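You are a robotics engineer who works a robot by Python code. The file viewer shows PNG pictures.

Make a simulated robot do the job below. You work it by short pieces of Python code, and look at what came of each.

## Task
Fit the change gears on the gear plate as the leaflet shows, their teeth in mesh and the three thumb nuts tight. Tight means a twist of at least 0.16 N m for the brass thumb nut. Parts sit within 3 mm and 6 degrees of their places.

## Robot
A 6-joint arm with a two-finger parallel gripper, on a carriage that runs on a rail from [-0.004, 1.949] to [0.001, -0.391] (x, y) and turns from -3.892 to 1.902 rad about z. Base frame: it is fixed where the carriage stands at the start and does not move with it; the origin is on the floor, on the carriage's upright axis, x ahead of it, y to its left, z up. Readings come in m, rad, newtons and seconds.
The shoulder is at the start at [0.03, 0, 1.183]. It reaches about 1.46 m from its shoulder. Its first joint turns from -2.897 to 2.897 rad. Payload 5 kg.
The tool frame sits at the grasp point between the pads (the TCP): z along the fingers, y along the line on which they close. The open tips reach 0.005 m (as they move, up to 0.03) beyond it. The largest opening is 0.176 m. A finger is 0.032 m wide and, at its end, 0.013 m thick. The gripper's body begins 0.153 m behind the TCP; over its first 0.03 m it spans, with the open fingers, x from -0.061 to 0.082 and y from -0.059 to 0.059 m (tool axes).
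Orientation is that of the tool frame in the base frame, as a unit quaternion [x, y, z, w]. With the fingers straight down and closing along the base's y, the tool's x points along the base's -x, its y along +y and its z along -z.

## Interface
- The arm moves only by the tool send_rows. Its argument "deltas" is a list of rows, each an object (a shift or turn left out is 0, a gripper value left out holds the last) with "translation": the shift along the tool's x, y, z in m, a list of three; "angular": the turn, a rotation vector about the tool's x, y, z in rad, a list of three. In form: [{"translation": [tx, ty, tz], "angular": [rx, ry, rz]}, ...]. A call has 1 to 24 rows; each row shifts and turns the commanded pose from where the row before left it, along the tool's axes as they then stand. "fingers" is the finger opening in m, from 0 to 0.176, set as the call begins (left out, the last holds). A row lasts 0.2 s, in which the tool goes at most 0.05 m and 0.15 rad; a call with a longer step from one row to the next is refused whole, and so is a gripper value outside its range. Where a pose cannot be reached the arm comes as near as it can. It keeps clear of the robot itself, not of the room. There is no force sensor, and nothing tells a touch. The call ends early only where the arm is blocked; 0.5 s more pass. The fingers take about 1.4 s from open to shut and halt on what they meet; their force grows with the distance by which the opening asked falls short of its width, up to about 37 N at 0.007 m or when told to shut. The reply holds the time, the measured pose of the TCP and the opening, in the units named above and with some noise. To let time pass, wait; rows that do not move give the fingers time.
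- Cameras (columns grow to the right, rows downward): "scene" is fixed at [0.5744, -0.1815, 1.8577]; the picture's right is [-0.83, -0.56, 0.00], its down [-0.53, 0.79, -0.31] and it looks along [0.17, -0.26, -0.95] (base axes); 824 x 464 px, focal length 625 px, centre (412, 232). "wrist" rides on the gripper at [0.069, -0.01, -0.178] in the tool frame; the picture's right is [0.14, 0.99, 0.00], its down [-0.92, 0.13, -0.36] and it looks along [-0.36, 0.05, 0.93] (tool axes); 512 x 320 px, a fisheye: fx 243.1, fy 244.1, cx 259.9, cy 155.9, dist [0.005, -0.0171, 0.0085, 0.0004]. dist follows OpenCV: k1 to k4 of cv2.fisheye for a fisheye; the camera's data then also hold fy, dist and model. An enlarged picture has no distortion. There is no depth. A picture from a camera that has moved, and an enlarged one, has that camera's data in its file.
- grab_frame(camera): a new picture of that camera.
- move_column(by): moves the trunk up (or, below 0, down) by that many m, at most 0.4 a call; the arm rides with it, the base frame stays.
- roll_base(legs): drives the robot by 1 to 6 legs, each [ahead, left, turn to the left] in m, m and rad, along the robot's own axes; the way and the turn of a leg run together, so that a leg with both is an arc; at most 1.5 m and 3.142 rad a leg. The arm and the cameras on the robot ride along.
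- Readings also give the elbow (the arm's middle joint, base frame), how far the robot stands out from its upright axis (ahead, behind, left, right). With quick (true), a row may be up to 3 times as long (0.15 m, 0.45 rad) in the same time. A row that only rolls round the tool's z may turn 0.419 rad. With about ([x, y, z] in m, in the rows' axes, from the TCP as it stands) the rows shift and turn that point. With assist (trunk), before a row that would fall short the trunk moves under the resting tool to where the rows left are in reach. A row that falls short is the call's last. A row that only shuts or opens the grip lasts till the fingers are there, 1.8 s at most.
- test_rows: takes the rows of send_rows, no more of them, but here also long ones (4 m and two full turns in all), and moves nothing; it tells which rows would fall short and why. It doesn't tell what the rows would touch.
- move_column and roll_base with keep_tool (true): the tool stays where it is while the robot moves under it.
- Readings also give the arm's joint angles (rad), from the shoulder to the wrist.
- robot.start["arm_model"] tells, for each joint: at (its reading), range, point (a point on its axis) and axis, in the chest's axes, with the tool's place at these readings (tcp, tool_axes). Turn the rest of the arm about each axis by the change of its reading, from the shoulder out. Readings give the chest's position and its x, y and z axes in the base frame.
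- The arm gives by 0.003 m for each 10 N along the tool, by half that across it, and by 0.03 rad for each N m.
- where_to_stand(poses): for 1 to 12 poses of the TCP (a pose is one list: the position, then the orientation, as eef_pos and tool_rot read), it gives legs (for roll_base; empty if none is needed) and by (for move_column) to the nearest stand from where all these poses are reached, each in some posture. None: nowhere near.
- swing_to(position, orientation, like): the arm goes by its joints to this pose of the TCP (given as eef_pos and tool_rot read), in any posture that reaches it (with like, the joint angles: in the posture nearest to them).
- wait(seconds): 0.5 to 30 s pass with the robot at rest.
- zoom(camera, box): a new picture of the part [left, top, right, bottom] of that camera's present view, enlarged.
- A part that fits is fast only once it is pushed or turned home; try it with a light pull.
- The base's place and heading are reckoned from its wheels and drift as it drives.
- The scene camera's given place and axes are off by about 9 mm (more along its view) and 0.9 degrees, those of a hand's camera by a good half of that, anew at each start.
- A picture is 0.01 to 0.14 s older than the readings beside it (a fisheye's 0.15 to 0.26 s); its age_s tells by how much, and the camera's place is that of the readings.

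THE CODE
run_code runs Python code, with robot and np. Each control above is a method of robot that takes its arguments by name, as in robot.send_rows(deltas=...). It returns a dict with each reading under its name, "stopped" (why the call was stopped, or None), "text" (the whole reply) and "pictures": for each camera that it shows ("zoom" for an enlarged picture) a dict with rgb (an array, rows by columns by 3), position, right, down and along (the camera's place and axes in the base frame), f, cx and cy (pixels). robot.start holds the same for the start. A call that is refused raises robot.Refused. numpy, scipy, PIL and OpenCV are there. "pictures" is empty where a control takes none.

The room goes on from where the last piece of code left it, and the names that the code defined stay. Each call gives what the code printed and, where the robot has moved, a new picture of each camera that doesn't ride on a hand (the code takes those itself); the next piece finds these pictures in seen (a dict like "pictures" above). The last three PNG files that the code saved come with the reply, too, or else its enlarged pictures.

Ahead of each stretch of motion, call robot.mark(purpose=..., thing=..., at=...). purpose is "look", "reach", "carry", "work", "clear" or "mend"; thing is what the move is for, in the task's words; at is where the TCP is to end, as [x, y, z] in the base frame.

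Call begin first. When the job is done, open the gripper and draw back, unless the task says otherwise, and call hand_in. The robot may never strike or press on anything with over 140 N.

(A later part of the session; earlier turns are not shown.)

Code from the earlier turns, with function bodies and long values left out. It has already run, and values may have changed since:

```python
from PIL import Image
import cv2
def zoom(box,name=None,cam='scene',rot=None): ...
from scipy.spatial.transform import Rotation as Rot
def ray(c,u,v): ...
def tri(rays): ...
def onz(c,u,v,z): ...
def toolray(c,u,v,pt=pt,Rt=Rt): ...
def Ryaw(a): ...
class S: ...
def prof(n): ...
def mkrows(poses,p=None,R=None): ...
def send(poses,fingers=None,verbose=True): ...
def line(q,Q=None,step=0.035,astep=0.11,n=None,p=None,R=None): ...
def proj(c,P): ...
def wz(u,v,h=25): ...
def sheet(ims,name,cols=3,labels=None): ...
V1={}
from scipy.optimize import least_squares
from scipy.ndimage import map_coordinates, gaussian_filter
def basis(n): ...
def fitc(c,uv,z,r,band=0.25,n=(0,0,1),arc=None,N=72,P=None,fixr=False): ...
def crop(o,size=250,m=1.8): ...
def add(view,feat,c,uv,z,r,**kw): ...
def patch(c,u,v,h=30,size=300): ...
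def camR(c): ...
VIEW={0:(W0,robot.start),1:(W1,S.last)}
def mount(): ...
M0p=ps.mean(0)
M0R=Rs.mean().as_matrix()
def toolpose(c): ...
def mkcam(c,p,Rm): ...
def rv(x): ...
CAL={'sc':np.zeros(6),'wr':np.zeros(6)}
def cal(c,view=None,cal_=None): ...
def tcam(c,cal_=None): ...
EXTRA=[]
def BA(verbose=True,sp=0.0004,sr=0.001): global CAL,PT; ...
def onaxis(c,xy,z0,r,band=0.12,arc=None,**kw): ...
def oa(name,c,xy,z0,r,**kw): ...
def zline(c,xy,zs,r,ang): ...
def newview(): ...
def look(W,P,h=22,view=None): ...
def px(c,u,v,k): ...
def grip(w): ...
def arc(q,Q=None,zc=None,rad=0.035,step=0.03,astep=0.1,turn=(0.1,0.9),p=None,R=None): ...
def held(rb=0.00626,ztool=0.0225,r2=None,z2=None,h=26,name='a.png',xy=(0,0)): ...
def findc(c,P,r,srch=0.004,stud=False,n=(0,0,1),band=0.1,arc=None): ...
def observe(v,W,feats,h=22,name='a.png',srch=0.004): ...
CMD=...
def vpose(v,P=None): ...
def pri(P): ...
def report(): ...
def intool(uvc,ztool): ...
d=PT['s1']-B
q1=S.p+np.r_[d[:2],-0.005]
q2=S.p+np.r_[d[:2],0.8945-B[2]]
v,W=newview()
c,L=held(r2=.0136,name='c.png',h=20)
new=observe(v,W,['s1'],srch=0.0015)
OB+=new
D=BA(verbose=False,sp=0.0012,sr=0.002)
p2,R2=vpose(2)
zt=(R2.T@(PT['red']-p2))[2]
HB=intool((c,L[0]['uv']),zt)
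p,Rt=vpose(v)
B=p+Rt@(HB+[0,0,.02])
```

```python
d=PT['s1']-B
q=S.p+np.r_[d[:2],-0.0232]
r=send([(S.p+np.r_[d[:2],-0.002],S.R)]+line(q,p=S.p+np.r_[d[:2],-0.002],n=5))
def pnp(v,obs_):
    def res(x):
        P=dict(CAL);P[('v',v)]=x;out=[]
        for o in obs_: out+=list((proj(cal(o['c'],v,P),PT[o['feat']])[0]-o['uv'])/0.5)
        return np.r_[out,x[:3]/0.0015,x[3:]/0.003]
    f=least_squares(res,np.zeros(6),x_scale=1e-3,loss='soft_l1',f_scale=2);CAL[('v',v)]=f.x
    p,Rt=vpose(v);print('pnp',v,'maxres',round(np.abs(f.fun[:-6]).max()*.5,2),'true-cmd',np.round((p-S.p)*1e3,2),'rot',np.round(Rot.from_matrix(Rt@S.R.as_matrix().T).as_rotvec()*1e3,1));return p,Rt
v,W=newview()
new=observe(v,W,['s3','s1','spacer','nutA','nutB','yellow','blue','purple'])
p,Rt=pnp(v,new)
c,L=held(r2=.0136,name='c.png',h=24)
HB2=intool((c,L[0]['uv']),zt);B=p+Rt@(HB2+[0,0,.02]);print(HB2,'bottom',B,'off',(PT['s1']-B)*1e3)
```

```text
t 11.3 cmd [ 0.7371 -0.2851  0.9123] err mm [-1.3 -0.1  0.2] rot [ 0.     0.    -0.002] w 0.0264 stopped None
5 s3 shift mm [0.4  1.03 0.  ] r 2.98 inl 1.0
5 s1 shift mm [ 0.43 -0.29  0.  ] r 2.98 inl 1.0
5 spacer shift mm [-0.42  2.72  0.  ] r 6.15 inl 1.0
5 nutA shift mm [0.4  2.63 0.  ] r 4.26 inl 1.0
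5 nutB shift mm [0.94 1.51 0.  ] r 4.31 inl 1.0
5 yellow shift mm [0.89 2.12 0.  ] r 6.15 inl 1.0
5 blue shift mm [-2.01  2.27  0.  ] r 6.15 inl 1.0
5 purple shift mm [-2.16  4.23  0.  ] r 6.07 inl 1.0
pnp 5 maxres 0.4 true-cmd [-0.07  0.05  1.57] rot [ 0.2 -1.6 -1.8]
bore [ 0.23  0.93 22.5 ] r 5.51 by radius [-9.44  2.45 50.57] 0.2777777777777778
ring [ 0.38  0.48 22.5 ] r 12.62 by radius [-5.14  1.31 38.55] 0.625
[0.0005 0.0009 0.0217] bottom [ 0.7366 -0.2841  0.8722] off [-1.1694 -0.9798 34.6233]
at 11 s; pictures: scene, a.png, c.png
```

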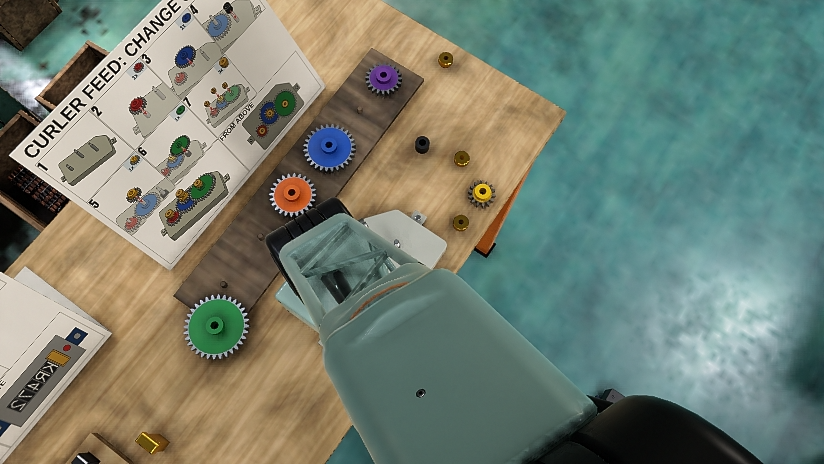

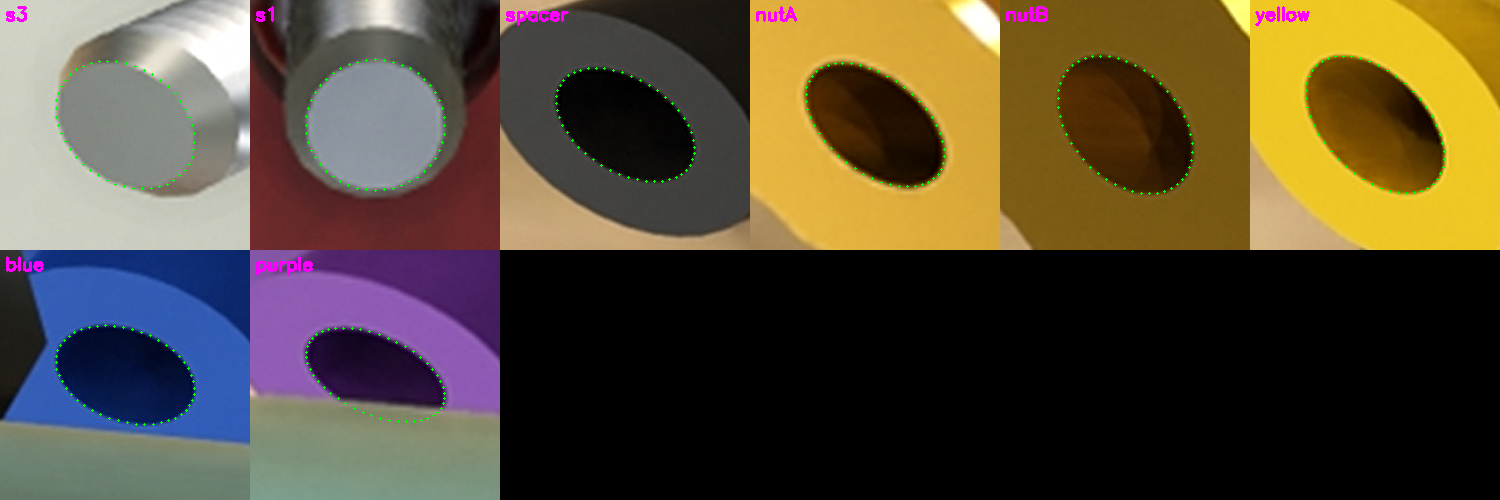

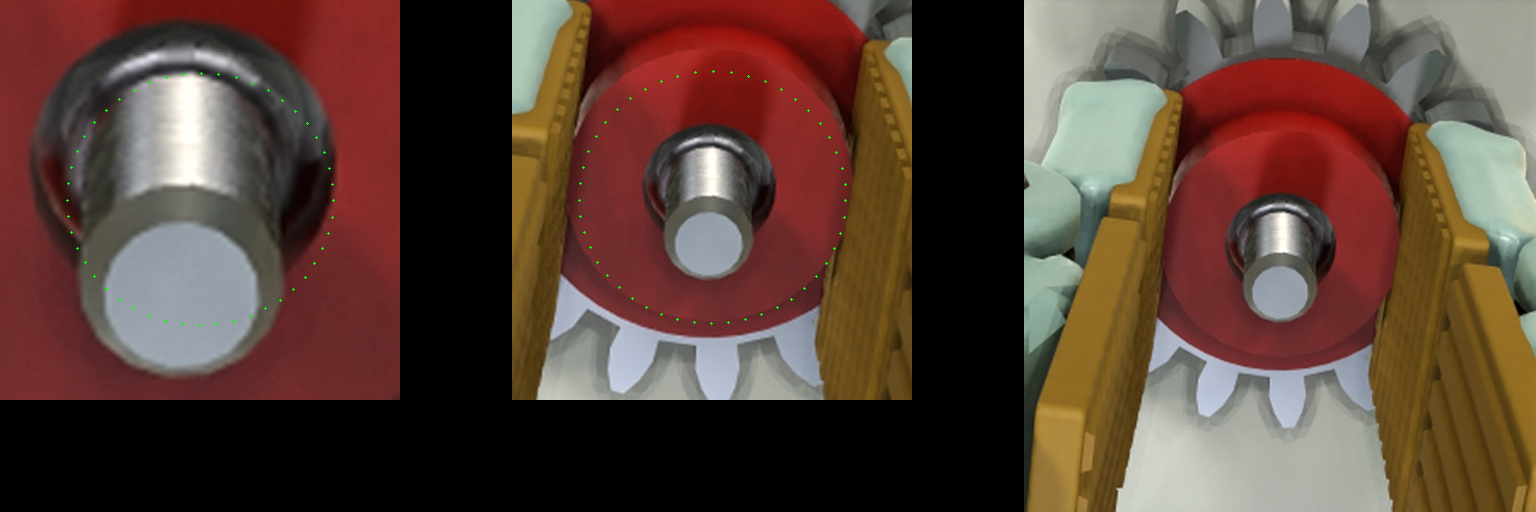

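```python
robot.mark(purpose='clear',thing='red gear',at=[float(S.p[0]),float(S.p[1]),0.97])
OB+=new; CMD[v]=(S.p.copy(),S.R,0.003)
r=grip(0.042)
v,W=newview()
new=observe(v,W,['s3','s1','spacer','nutA','nutB','yellow','blue'])
p,Rt=pnp(v,new)
def phase(c,C,N,name=None,n=(0,0,1),arcs=None,mod=0.003):
    """tooth phase (deg, mod 360/N) from matching the tooth outlines to the picture's edges"""
    img=gaussian_filter(c['rgb'].astype(float),(0.8,0.8,0));e1,e2,_=basis(n);rp=N*mod/2
    prof_=[(-0.0028,0.00175),(-0.0015,0.0019),(0,0.0018),(0.001,0.00145),(0.002,0.001)]
    def P(a,rad,t): 
        u=np.outer(np.cos(a),e1)+np.outer(np.sin(a),e2);w=np.outer(-np.sin(a),e1)+np.outer(np.cos(a),e2);return C+u*rad+w*t
    def sm(X):
        q=proj(c,X);return np.stack([map_coordinates(img[...,k],[q[:,1],q[:,0]],order=1,mode='nearest') for k in range(3)],1)
    phs=np.arange(0,360/N,0.05);sc=[]
    for ph in phs:
        a=ph+np.arange(N)*360/N;wt=np.ones(N)
        if arcs: wt=np.array([max(np.clip(min((x-lo)%360,(hi-lo)-(x-lo)%360)/10,0,1) for lo,hi in arcs) for x in a])
        a=np.radians(a);s=0
        for dr,hw in prof_:
            m=sm(P(a,rp+dr,0))
            for sg in(1,-1):
                i=sm(P(a,rp+dr,sg*(hw-.0005)));o=sm(P(a,rp+dr,sg*(hw+.0005)))
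                s+=(wt*(np.sqrt(np.linalg.norm(i-o,axis=1))-np.sqrt(np.linalg.norm(i-m,axis=1)))).sum()/wt.sum()
        sc.append(s)
    sc=gaussian_filter(np.array(sc),3,mode='wrap');ph=phs[sc.argmax()]
    im=c['rgb'].copy();a=np.radians(ph+np.arange(N)*360/N)
    for A,B_ in zip(proj(c,P(a,rp-.003,0)),proj(c,P(a,rp+.003,0))): cv2.line(im,tuple(np.round(A).astype(int)),tuple(np.round(B_).astype(int)),(255,0,255),1)
    print('phase',round(ph,2),'of',round(360/N,2),'score',round(sc.max(),1));return ph,im
cR=look(W,PT['s1']-[0,0,.026],36)
o=onaxis(cal(cR,v),PT['s1'],0.881,.0194,band=.06,arc=[(130,230),(-50,50)],fixr=True);print('red disc z',o['z'],o['miss'])
phR,i1=phase(cal(cR,v),np.r_[PT['s1'][:2],o['z']],16,arcs=[(120,240),(-55,55)])
phB,i2=phase(cal(V1['blue'],1),PT['blue']-[0,0,.01],28)
sheet([i1,i2],'c.png',cols=2)
```

```text
grip 11.8 0.0419 [-1.5 -1.9  0.6] None
6 s3 shift mm [ 1.57 -1.35  0.  ] r 2.98 inl 1.0
6 s1 shift mm [ 1.76 -0.73  0.  ] r 2.98 inl 1.0
6 spacer shift mm [ 1.03 -2.57  0.  ] r 6.24 inl 1.0
6 nutA shift mm [ 0.62 -2.7   0.  ] r 4.32 inl 1.0
6 nutB shift mm [ 0.66 -1.87  0.  ] r 4.37 inl 1.0
6 yellow shift mm [ 0.47 -2.38  0.  ] r 6.26 inl 1.0
6 blue shift mm [ 1.34 -1.94  0.  ] r 6.14 inl 1.0
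pnp 6 maxres 0.31 true-cmd [-0.21  0.25 -0.44] rot [ 0.5 -0.6 -1.6]
red disc z 0.8799526094247543 0.00012255884856555158
phase 9.8 of 22.5 score 62.2
phase 4.35 of 12.86 score 127.9
at 12 s; pictures: scene, a.png, c.png
```

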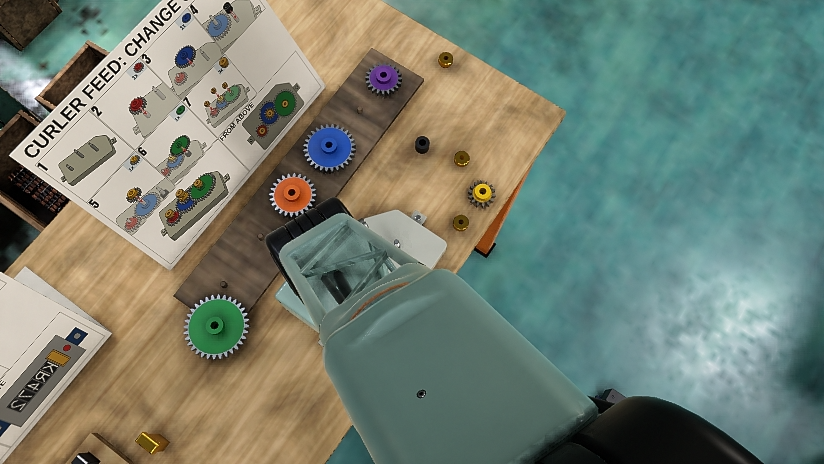

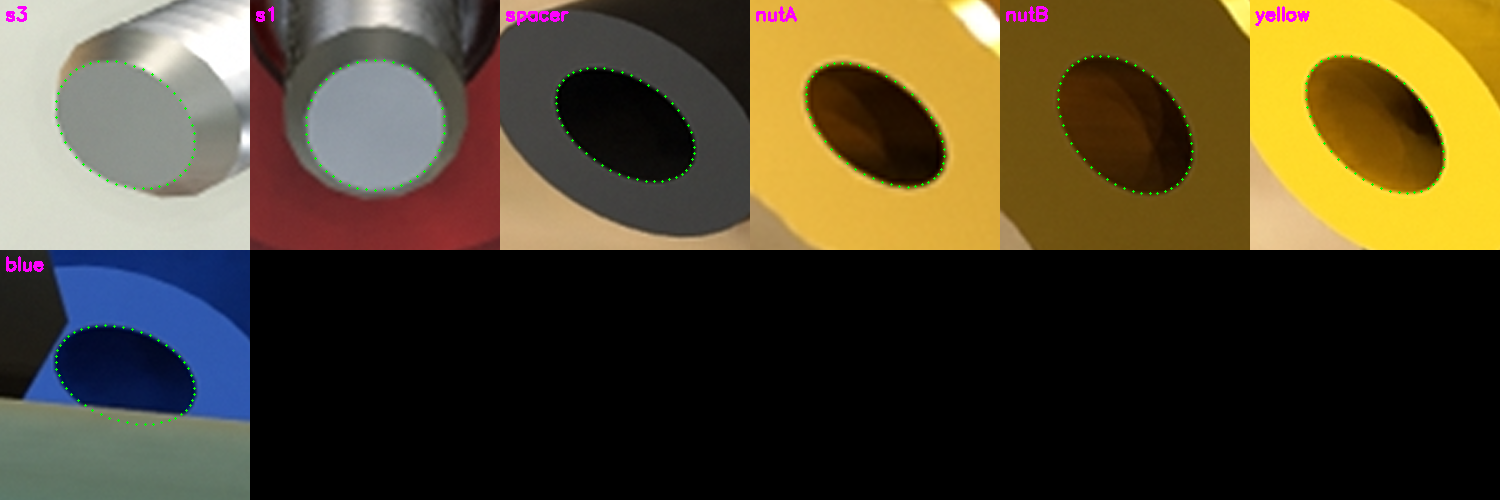

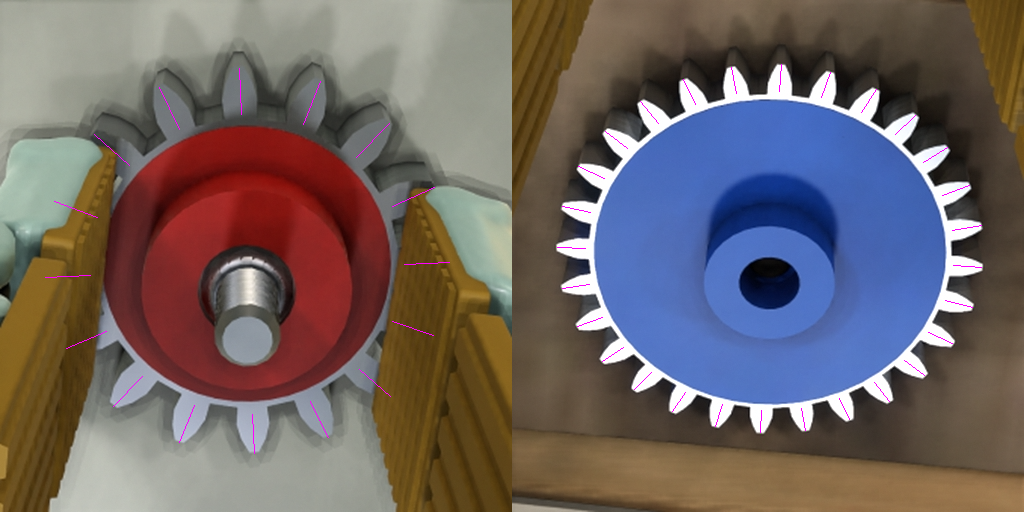

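```python
OB+=[o for o in new if o['feat']!='blue']; CMD[v]=(S.p.copy(),S.R,0.001)
sc0=cal(robot.start['pictures']['scene'])
print('leaflet foot',onz(sc0,170,269,.846),onz(sc0,326,87,.846))
for z in(0.95,1.0,1.05,1.1):print(z,onz(sc0,10,155,z))
def meshphase(cA,phA,NA,cB,NB):
    al=np.degrees(np.arctan2(cB[1]-cA[1],cB[0]-cA[0]));f=((phA-al)%(360/NA))/(360/NA)
    return (al+180+(0.5-f)*360/NB)%(360/NB)
def wrap(x,p): return (x+p/2)%p-p/2
dB=wrap(meshphase(PT['s1'],phR,16,PT['s2'],28)-phB,360/28);print('turn blue by',dB)
tg=PT['blue']+[0,0,0.0218]
path=arc(tg,zc=0.975,rad=0.03,step=0.035)
print(robot.test_rows(deltas=mkrows(path))['text'],tg)
```

```text
leaflet foot [ 1.0288 -0.1796  0.846 ] [ 1.0254 -0.5981  0.846 ]
0.95 [ 1.3056 -0.1762  0.95  ]
1.0 [ 1.265 -0.177  1.   ]
1.05 [ 1.2245 -0.1779  1.05  ]
1.1 [ 1.1839 -0.1788  1.1   ]
turn blue by 2.4337402180471006
every row is in reach [ 0.9403 -0.4998  0.8979]
at 12 s; pictures: scene
```

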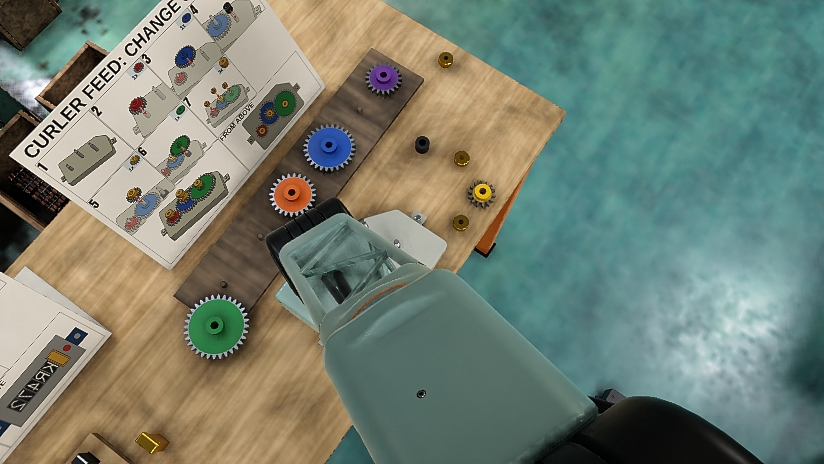

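```python
robot.mark(purpose='reach',thing='blue gear',at=list(map(float,tg)))
r=send(path)
v,W=newview();CMD[v]=(S.p.copy(),S.R,0.0008)
Image.fromarray(W['rgb']).resize((1024,640),Image.BICUBIC).save('b.png')
new=observe(v,W,['blue','orange','purple','spacer','nutC','s3','s2','s1','nutA'])
p,Rt=pnp(v,new);print('blue in tool',Rt.T@(PT['blue']-p)*1e3)
```

```text
t 15.6 cmd [ 0.9403 -0.4998  0.8979] err mm [-2.2  0.1  1.2] rot [ 0.     0.002 -0.002] w 0.0419 stopped None
7 blue shift mm [ 0.54 -2.55  0.  ] r 6.2 inl 1.0
7 orange shift mm [ 0.51 -3.44  0.  ] r 6.19 inl 1.0
7 purple shift mm [ 0.38 -1.51  0.  ] r 6.21 inl 1.0
spacer out of view
7 nutC shift mm [ 0.69 -0.98  0.  ] r 4.34 inl 1.0
s3 out of view
s2 out of view
s1 out of view
nutA out of view
pnp 7 maxres 0.47 true-cmd [-0.22  0.23  3.48] rot [ 2.7  2.7 -2.3]
blue in tool [-0.2853 -0.2947 25.2827]
at 16 s; pictures: scene, b.png, a.png
```

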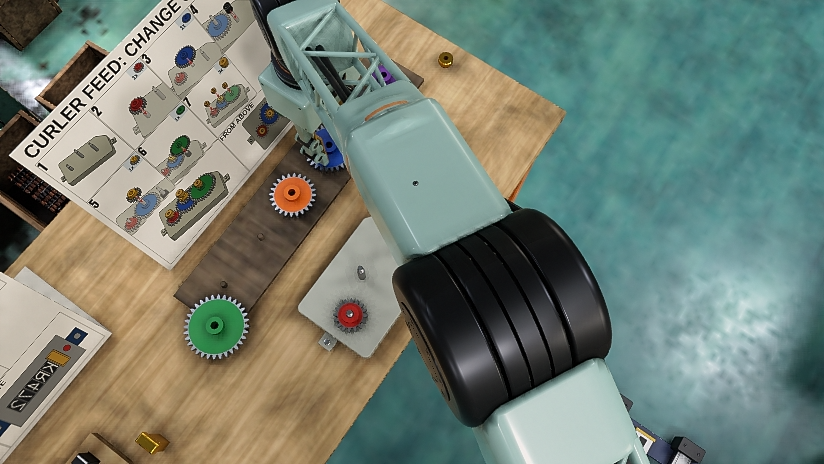

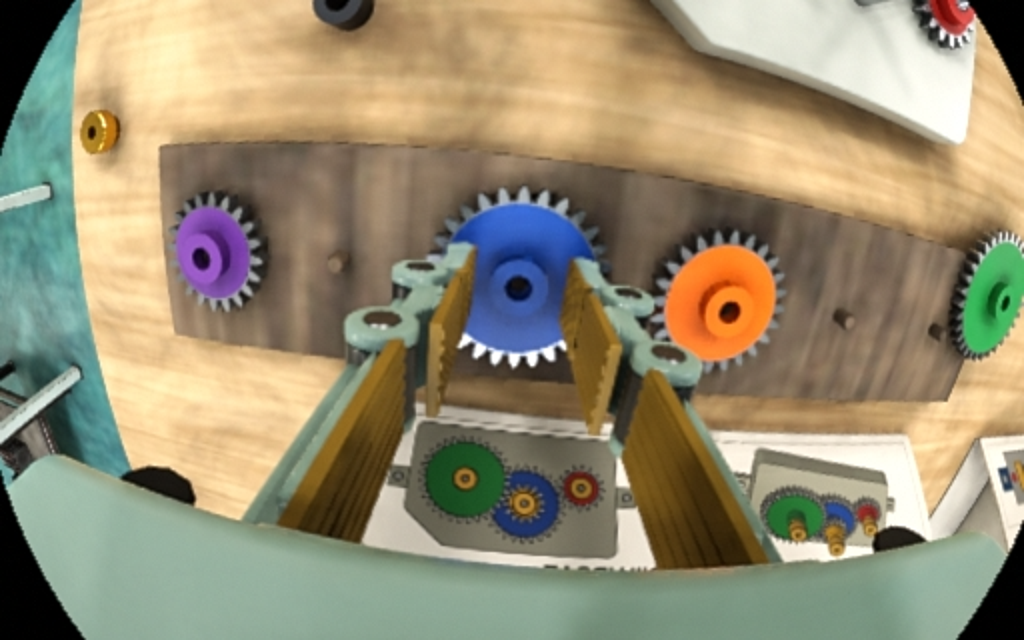

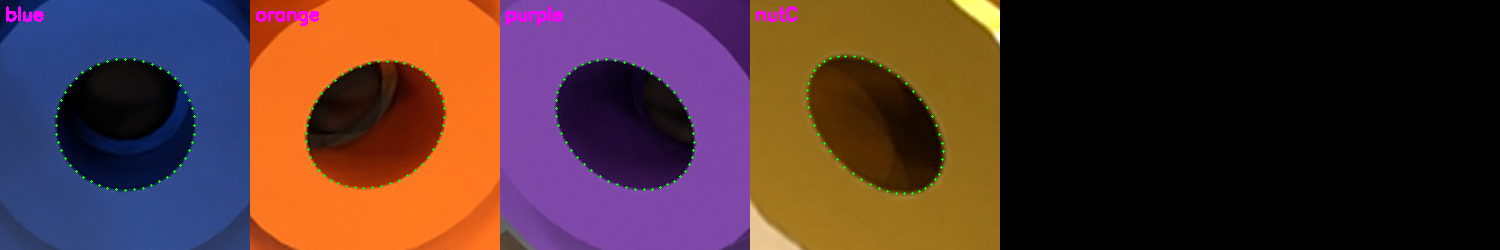

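```python
def settle(t=0.5):
    r=robot.wait(seconds=t);S.last=r;print('wait',r['time'],np.round((np.array(r['eef_pos'])-S.p)*1e3,1),r['width'],r['chest position']);return r
settle()
v,W=newview();CMD[v]=(S.p.copy(),S.R,0.0008)
new=observe(v,W,['blue','orange','purple','nutC'])
p,Rt=pnp(v,new);print('blue in tool',Rt.T@(PT['blue']-p)*1e3)
G8=wz(490,150,22);v8=v
Image.fromarray(G8['rgb']).save('b.png')
```

```text
wait 16.1 [-2.2  0.2  1.1] 0.0418 [0.0003, 0.0002, 1.1821]
8 blue shift mm [ 1.75 -2.12  0.  ] r 6.3 inl 1.0
8 orange shift mm [ 1.74 -0.99  0.  ] r 6.31 inl 1.0
8 purple shift mm [ 1.63 -3.65  0.  ] r 6.3 inl 1.0
8 nutC shift mm [ 0.87 -4.45  0.  ] r 4.37 inl 1.0
pnp 8 maxres 0.27 true-cmd [-0.29  0.08 -0.07] rot [-0.  -0.3 -2.7]
blue in tool [-0.2791 -0.0757 21.7293]
at 16 s; pictures: scene, a.png, b.png
```

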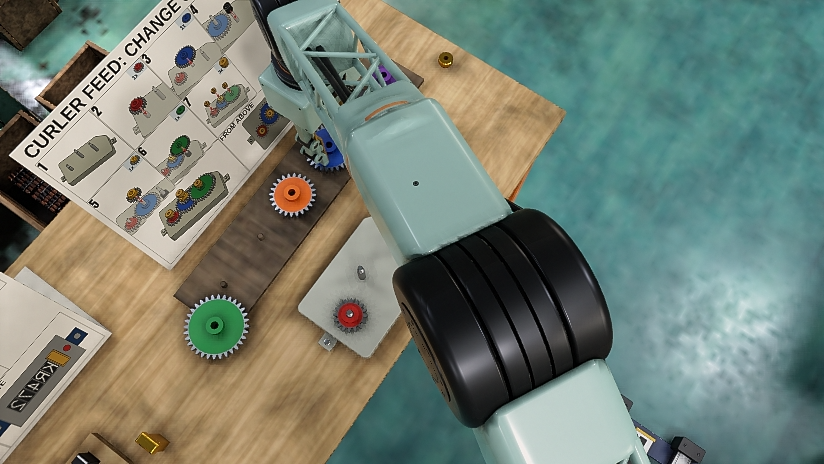

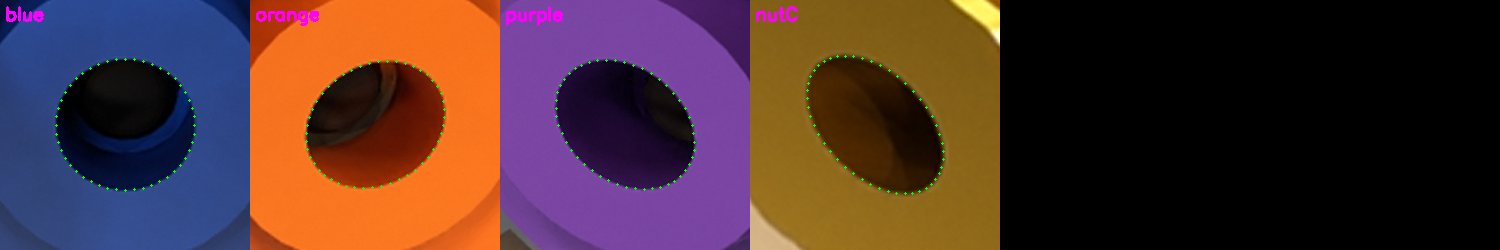

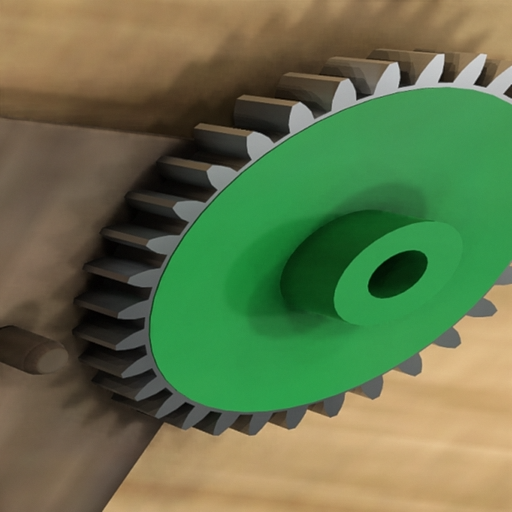

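```python
OB+=new
for k in(1,2,3,4,5): CMD[k]=(CMD[k][0],CMD[k][1],0.0025)
for k in(6,8): CMD[k]=(CMD[k][0],CMD[k][1],0.0003)
def pri(P):
    out=[]
    for v,(p0,Rc,s) in CMD.items():
        if ('v',v) not in P: continue
        p,Rt=vpose(v,P);r=VIEW[v][1]
        out+=list((p-p0)/s)+list((p-r['eef_pos'])/0.002)+list(Rot.from_matrix(Rt@Rot.from_quat(r['tool_rot']).as_matrix().T).as_rotvec()/(0.001 if s<0.001 else 0.003))
    return out
EXTRA[:]=[pri]
CMD.pop(7,None)
r=grip(0.018)
D=BA(verbose=True,sp=0.002,sr=0.003);report()
p,Rt=vpose(8);zt=(Rt.T@(PT['blue']-p))[2];print(zt)
c,L=held(r2=.0136,ztool=zt,name='c.png')
```

```text
grip 17.5 0.0251 [-1.4 -0.2  1.3] None
cost 25.343369984377098 n 254
sc [ -1.06 -10.78  -4.39  -1.5   20.06  14.04] +- [1.64 1.45 1.76 1.52 1.7  1.02]
wr [ 0.19 -2.08 -4.16 -4.24 -7.21  3.58] +- [0.33 0.22 1.1  0.85 1.18 0.99]
fa [15.78  0.18] +- [0.1  0.18]
('v', 0) [ 0.43  0.01 -0.47  0.09 -1.38 -0.44] +- [0.47 0.44 0.5  0.85 0.87 0.73]
('v', 1) [-0.83 -0.37 -0.11 -0.21  4.14 -0.89] +- [0.25 0.25 0.26 0.83 0.95 0.57]
('v', 2) [-0.42 -0.19 -0.24  0.44 -0.17 -0.2 ] +- [0.23 0.24 0.24 0.77 0.91 0.59]
('v', 3) [-0.6   2.14  3.19 -0.24 -1.14  1.63] +- [0.27 0.27 0.31 0.72 0.8  0.6 ]
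('v', 4) [ 0.01  0.16  0.15  0.47 -2.35  0.48] +- [0.25 0.25 0.27 0.71 0.8  0.6 ]
('v', 5) [-0.87  0.04  1.92 -1.01 -2.22 -0.45] +- [0.25 0.25 0.26 0.7  0.79 0.6 ]
('v', 6) [-1.37  0.58 -0.38  2.03 -2.23  3.39] +- [0.24 0.25 0.24 0.64 0.75 0.58]
('v', 8) [-0.87  2.02 -1.86 -0.75 -0.84  0.5 ] +- [0.26 0.25 0.24 0.73 0.91 0.67]
('tip', 0) [4.68] +- [0.98]
('tip', 1) [30.11] +- [1.18]
('tip', 2) [30.73] +- [1.29]
('xy', 'red') [ 814.86 -509.26] +- [0.37 0.25]
zg [866.46] +- [1.18]
rg [6.23] +- [0.02]
('xy', 'yellow') [ 680.16 -584.93] +- [0.38 0.34]
('xy', 'spacer') [ 814.94 -600.4 ] +- [0.39 0.31]
zsp [866.34] +- [1.16]
('xy', 'nutA') [ 743.53 -617.22] +- [0.39 0.34]
zn [864.41] +- [1.17]
rn [4.35] +- [0.03]
('xy', 'nutB') [ 680.18 -518.6 ] +- [0.36 0.29]
('xy', 'nutC') [ 876.39 -764.83] +- [0.52 0.5 ]
('xy', 'blue') [ 940.56 -500.02] +- [0.41 0.27]
zb [876.26] +- [1.16]
('xy', 'orange') [ 938.4 -395. ] +- [0.41 0.28]
('xy', 'purple') [ 944.03 -665.05] +- [0.48 0.4 ]
('xy', 's3') [ 737.34 -413.51] +- [0.33 0.23]
zs2 [927.22] +- [1.14]
rs [2.98] +- [0.03]
('xy', 's2') [ 758.51 -347.59] +- [0.34 0.25]
('xy', 's1') [ 735.62 -285.3 ] +- [0.35 0.28]
zs1 [907.07] +- [1.16]
0 true-cmd mm [ 0.6  -0.25 -0.  ] rot mrad [-0.3 -0.  -0.1] read-true [-0.2  -0.25  0.8 ]
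1 true-cmd mm [-0.5  -0.7   0.52] rot mrad [ 0.2  4.8 -3.3] read-true [ 0.6   0.6  -0.22]
2 true-cmd mm [ 0.35 -0.7   1.45] rot mrad [ 1.8  4.  -2.4] read-true [-1.67  0.33  1.65]
3 true-cmd mm [0.18 0.06 1.59] rot mrad [ 0.1  2.7 -1.5] read-true [-0.15  0.15 -1.19]
4 true-cmd mm [ 0.42 -0.21 -0.86] rot mrad [ 0.4  1.5 -2. ] read-true [-0.46  0.16  0.75]
5 true-cmd mm [ 0.12 -0.12  1.81] rot mrad [ 0.1 -1.  -1.9] read-true [-1.44  0.   -1.62]
6 true-cmd mm [-0.03  0.1  -0.19] rot mrad [ 0.4  0.  -1.7] read-true [-1.49 -2.01  0.78]
8 true-cmd mm [-0.13 -0.12  0.13] rot mrad [-0.1  0.1 -2.7] read-true [-2.11  0.32  0.95]
0.021798419957170457
bore [-0.64 -0.01 21.8 ] r 6.27 by radius [-0.56 -0.02 21.58] 0.9861111111111112
ring [-0.62 -0.01 21.8 ] r 13.49 by radius [-1.19  0.07 23.41] 0.8472222222222222
at 18 s; pictures: scene, c.png
```

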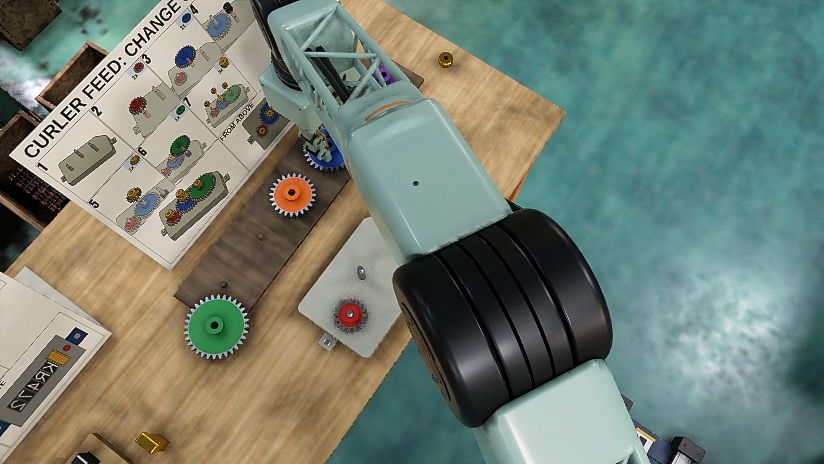

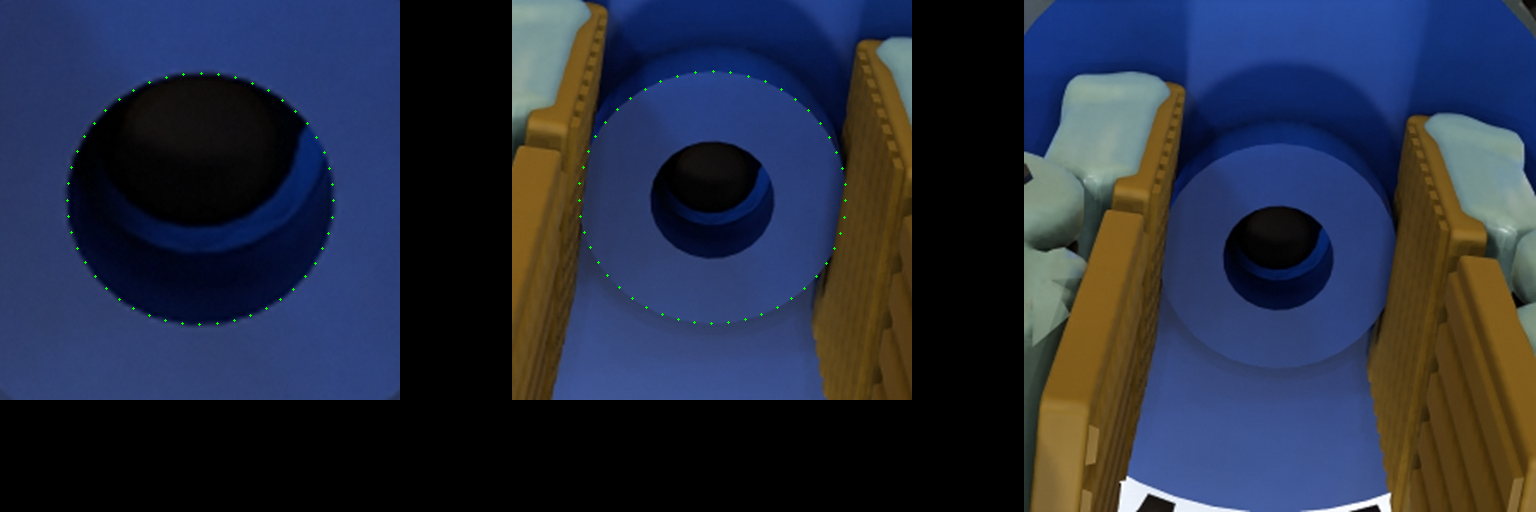

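```python
HB=L[0]['C'].copy()
zs=zoom([325,292,375,338]);phR2,i1=phase(cal(zs),np.r_[PT['s1'][:2],PT['s1'][2]-.0268],16)
cb=wz(260,140,56)
def vtool(c,p,Rm): # camera placed by a given tool pose
    return mkcam(c,p+Rm@(M0p+CAL['wr'][:3]),Rm@rv(CAL['wr'][3:])@M0R)
phB2,i2=phase(vtool(cb,p,Rt),p+Rt@(HB+[0,0,.01]),28,arcs=[(120,240),(-25,25)])
sheet([i1,i2],'c.png',cols=2)
dB=wrap(meshphase(PT['s1'],phR2,16,PT['s2'],28)-phB2,360/28);print('turn',dB)
Q=Ryaw(np.radians(dB))
tg=PT['s2']+[0,0,0.028]-Q.apply(HB)
robot.mark(purpose='carry',thing='blue gear',at=[float(tg[0]),float(tg[1]),0.912])
r=send(arc(tg,Q,zc=0.995,rad=0.035,step=0.03,turn=(0.3,0.85)))
settle()
v,W=newview();CMD[v]=(S.p.copy(),S.R,0.0004)
Image.fromarray(W['rgb']).resize((1024,640),Image.BICUBIC).save('b.png')
new=observe(v,W,['s3','s1','spacer','nutA','nutB','yellow','purple','nutC'])
p,Rt=pnp(v,new)
c,L=held(r2=.0136,ztool=zt,name='d.png');HB=L[0]['C'].copy()
B=p+Rt@(HB+[0,0,.02]);print('bottom',B,'off',(PT['s2']-B)*1e3)
```

```text
phase 9.95 of 22.5 score 40.6
phase 4.5 of 12.86 score 71.6
turn 2.240930766714982
t 21.3 cmd [ 0.7579 -0.3476  0.977 ] err mm [-1.3 -0.1  0.9] rot [ 0.     -0.002   0.0049] w 0.0246 stopped None
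wait 21.8 [-1.3 -0.1  1.2] 0.0246 [0.0006, -0.0, 1.1821]
9 s3 shift mm [0.87 0.34 0.  ] r 2.98 inl 1.0
9 s1 shift mm [1.06 1.08 0.  ] r 2.98 inl 1.0
9 spacer shift mm [0.65 0.05 0.  ] r 6.24 inl 1.0
9 nutA shift mm [ 0.45 -0.04  0.  ] r 4.38 inl 1.0
9 nutB shift mm [0.41 0.24 0.  ] r 4.39 inl 1.0
9 yellow shift mm [0.26 0.   0.  ] r 6.26 inl 1.0
9 purple shift mm [0.64 0.04 0.  ] r 6.22 inl 1.0
9 nutC shift mm [0.33 0.05 0.  ] r 4.28 inl 1.0
pnp 9 maxres 0.29 true-cmd [ 0.31 -1.02 -0.8 ] rot [-0.9 -1.5  2.7]
bore [-0.5  -0.02 21.8 ] r 6.27 by radius [-0.35 -0.04 21.39] 0.8472222222222222
ring [-0.5  -0.02 21.8 ] r 13.48 by radius [-1.14  0.07 23.62] 0.8333333333333334
bottom [ 0.7587 -0.3487  0.9344] off [-0.2325  1.0737 -7.2012]
at 22 s; pictures: scene, b.png, a.png, d.png
```

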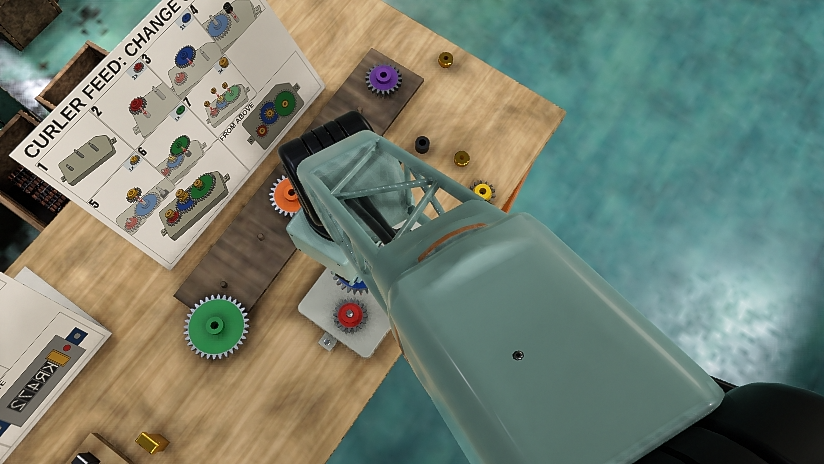

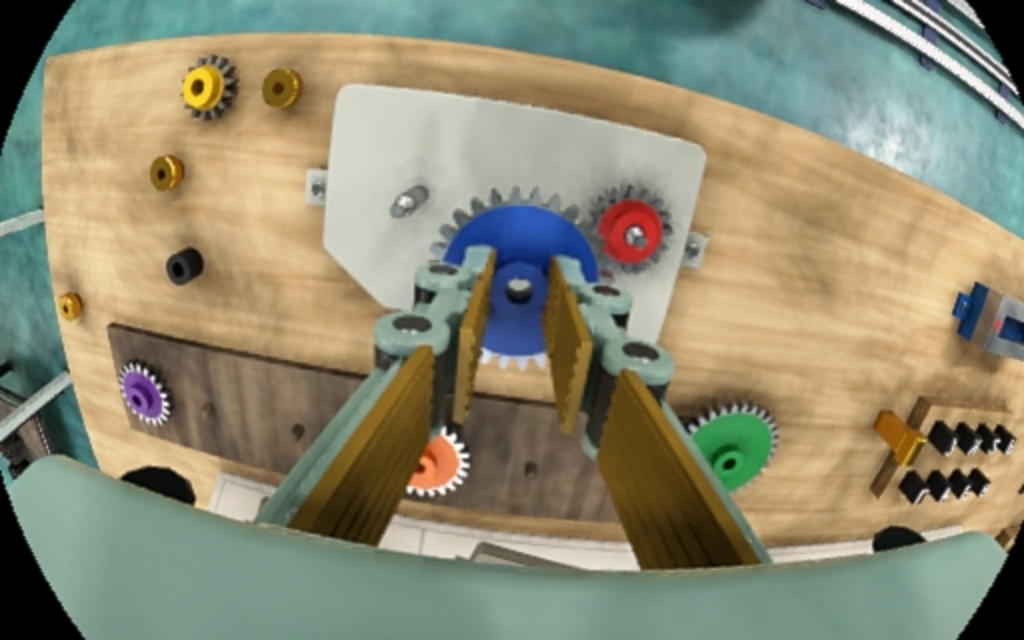

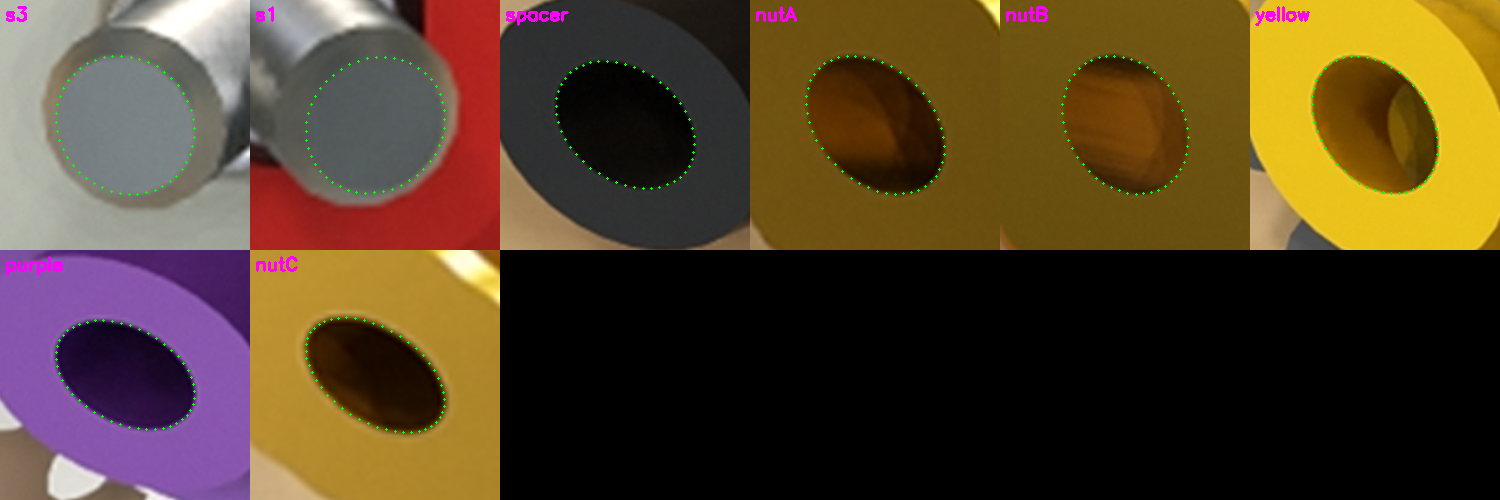

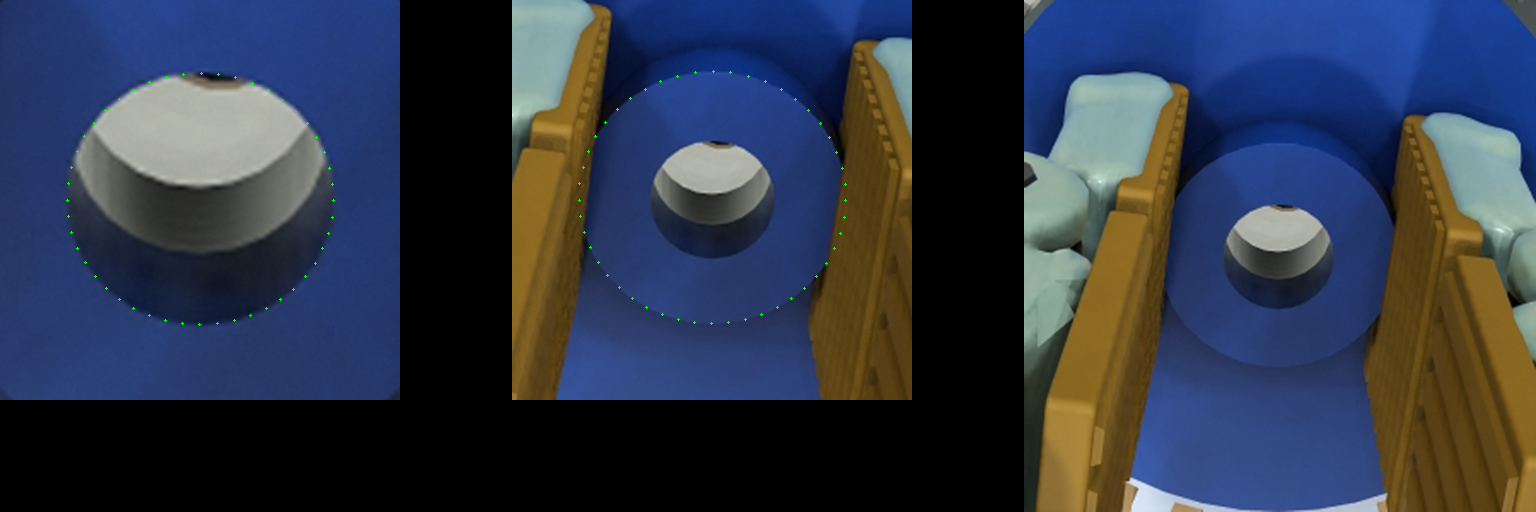

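```python
OB+=new;CMD[v]=(S.p.copy(),S.R,0.0007)
G9=wz(366,226,30);v9=v
def lower(d,dz,n=3):
    q0=S.p+np.r_[d[:2],max(dz/4,-0.003)];q=S.p+np.r_[d[:2],dz]
    return send([(q0,S.R)]+line(q,p=q0,n=n))
d=PT['s2']-B
r=lower(d,0.9155-B[2]);settle()
v,W=newview();CMD[v]=(S.p.copy(),S.R,0.0007)
new=observe(v,W,['s3','s2','s1','spacer','nutA','nutB','yellow','purple'])
p,Rt=pnp(v,new)
c,L=held(r2=.0136,ztool=zt,name='d.png');HB=L[0]['C'].copy()
B=p+Rt@(HB+[0,0,.02]);print('bottom',B,'off',(PT['s2']-B)*1e3)
cb=wz(260,140,56);cR=look(W,PT['s1']-[0,0,.026],36)
phB2,i2=phase(cal(cb,v),p+Rt@(HB+[0,0,.01]),28,arcs=[(120,240),(-25,25)])
phR3,i1=phase(cal(cR,v),PT['s1']-[0,0,.0268],16,arcs=[(30,230)])
print('turn',wrap(meshphase(PT['s1'],phR3,16,PT['s2'],28)-phB2,360/28))
sheet([i1,i2,G9['rgb']],'c.png',cols=3)
```

```text
t 23.0 cmd [ 0.7576 -0.3465  0.9581] err mm [0.4 1.8 0.3] rot [ 0.     -0.002   0.0049] w 0.0246 stopped None
wait 23.5 [0.4 1.6 0.4] 0.0246 [0.0006, 0.0001, 1.1821]
10 s3 shift mm [0.13 0.11 0.  ] r 2.98 inl 1.0
10 s2 shift mm [0.29 0.57 0.  ] r 2.98 inl 1.0
10 s1 shift mm [0.05 0.86 0.  ] r 2.98 inl 1.0
10 spacer shift mm [ 0.26 -0.2   0.  ] r 6.25 inl 1.0
10 nutA shift mm [ 0.   -0.41  0.  ] r 4.36 inl 1.0
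10 nutB shift mm [-0.26 -0.25  0.  ] r 4.37 inl 1.0
10 yellow shift mm [-0.22 -0.4   0.  ] r 6.25 inl 1.0
10 purple shift mm [ 0.49 -0.11  0.  ] r 6.2 inl 1.0
pnp 10 maxres 0.37 true-cmd [ 0.73  0.16 -0.99] rot [-0.8 -1.9  2.8]
bore [-0.51 -0.02 21.8 ] r 6.26 by radius [-0.47 -0.03 21.67] 0.8611111111111112
ring [-0.5  -0.02 21.8 ] r 13.48 by radius [-1.14  0.08 23.61] 0.8333333333333334
bottom [ 0.759  -0.3464  0.9153] off [-0.444  -1.1848 11.9063]
phase 12.5 of 12.86 score 51.3
phase 10.05 of 22.5 score 34.5
turn -5.816212090427868
at 23 s; pictures: scene, a.png, d.png, c.png
```

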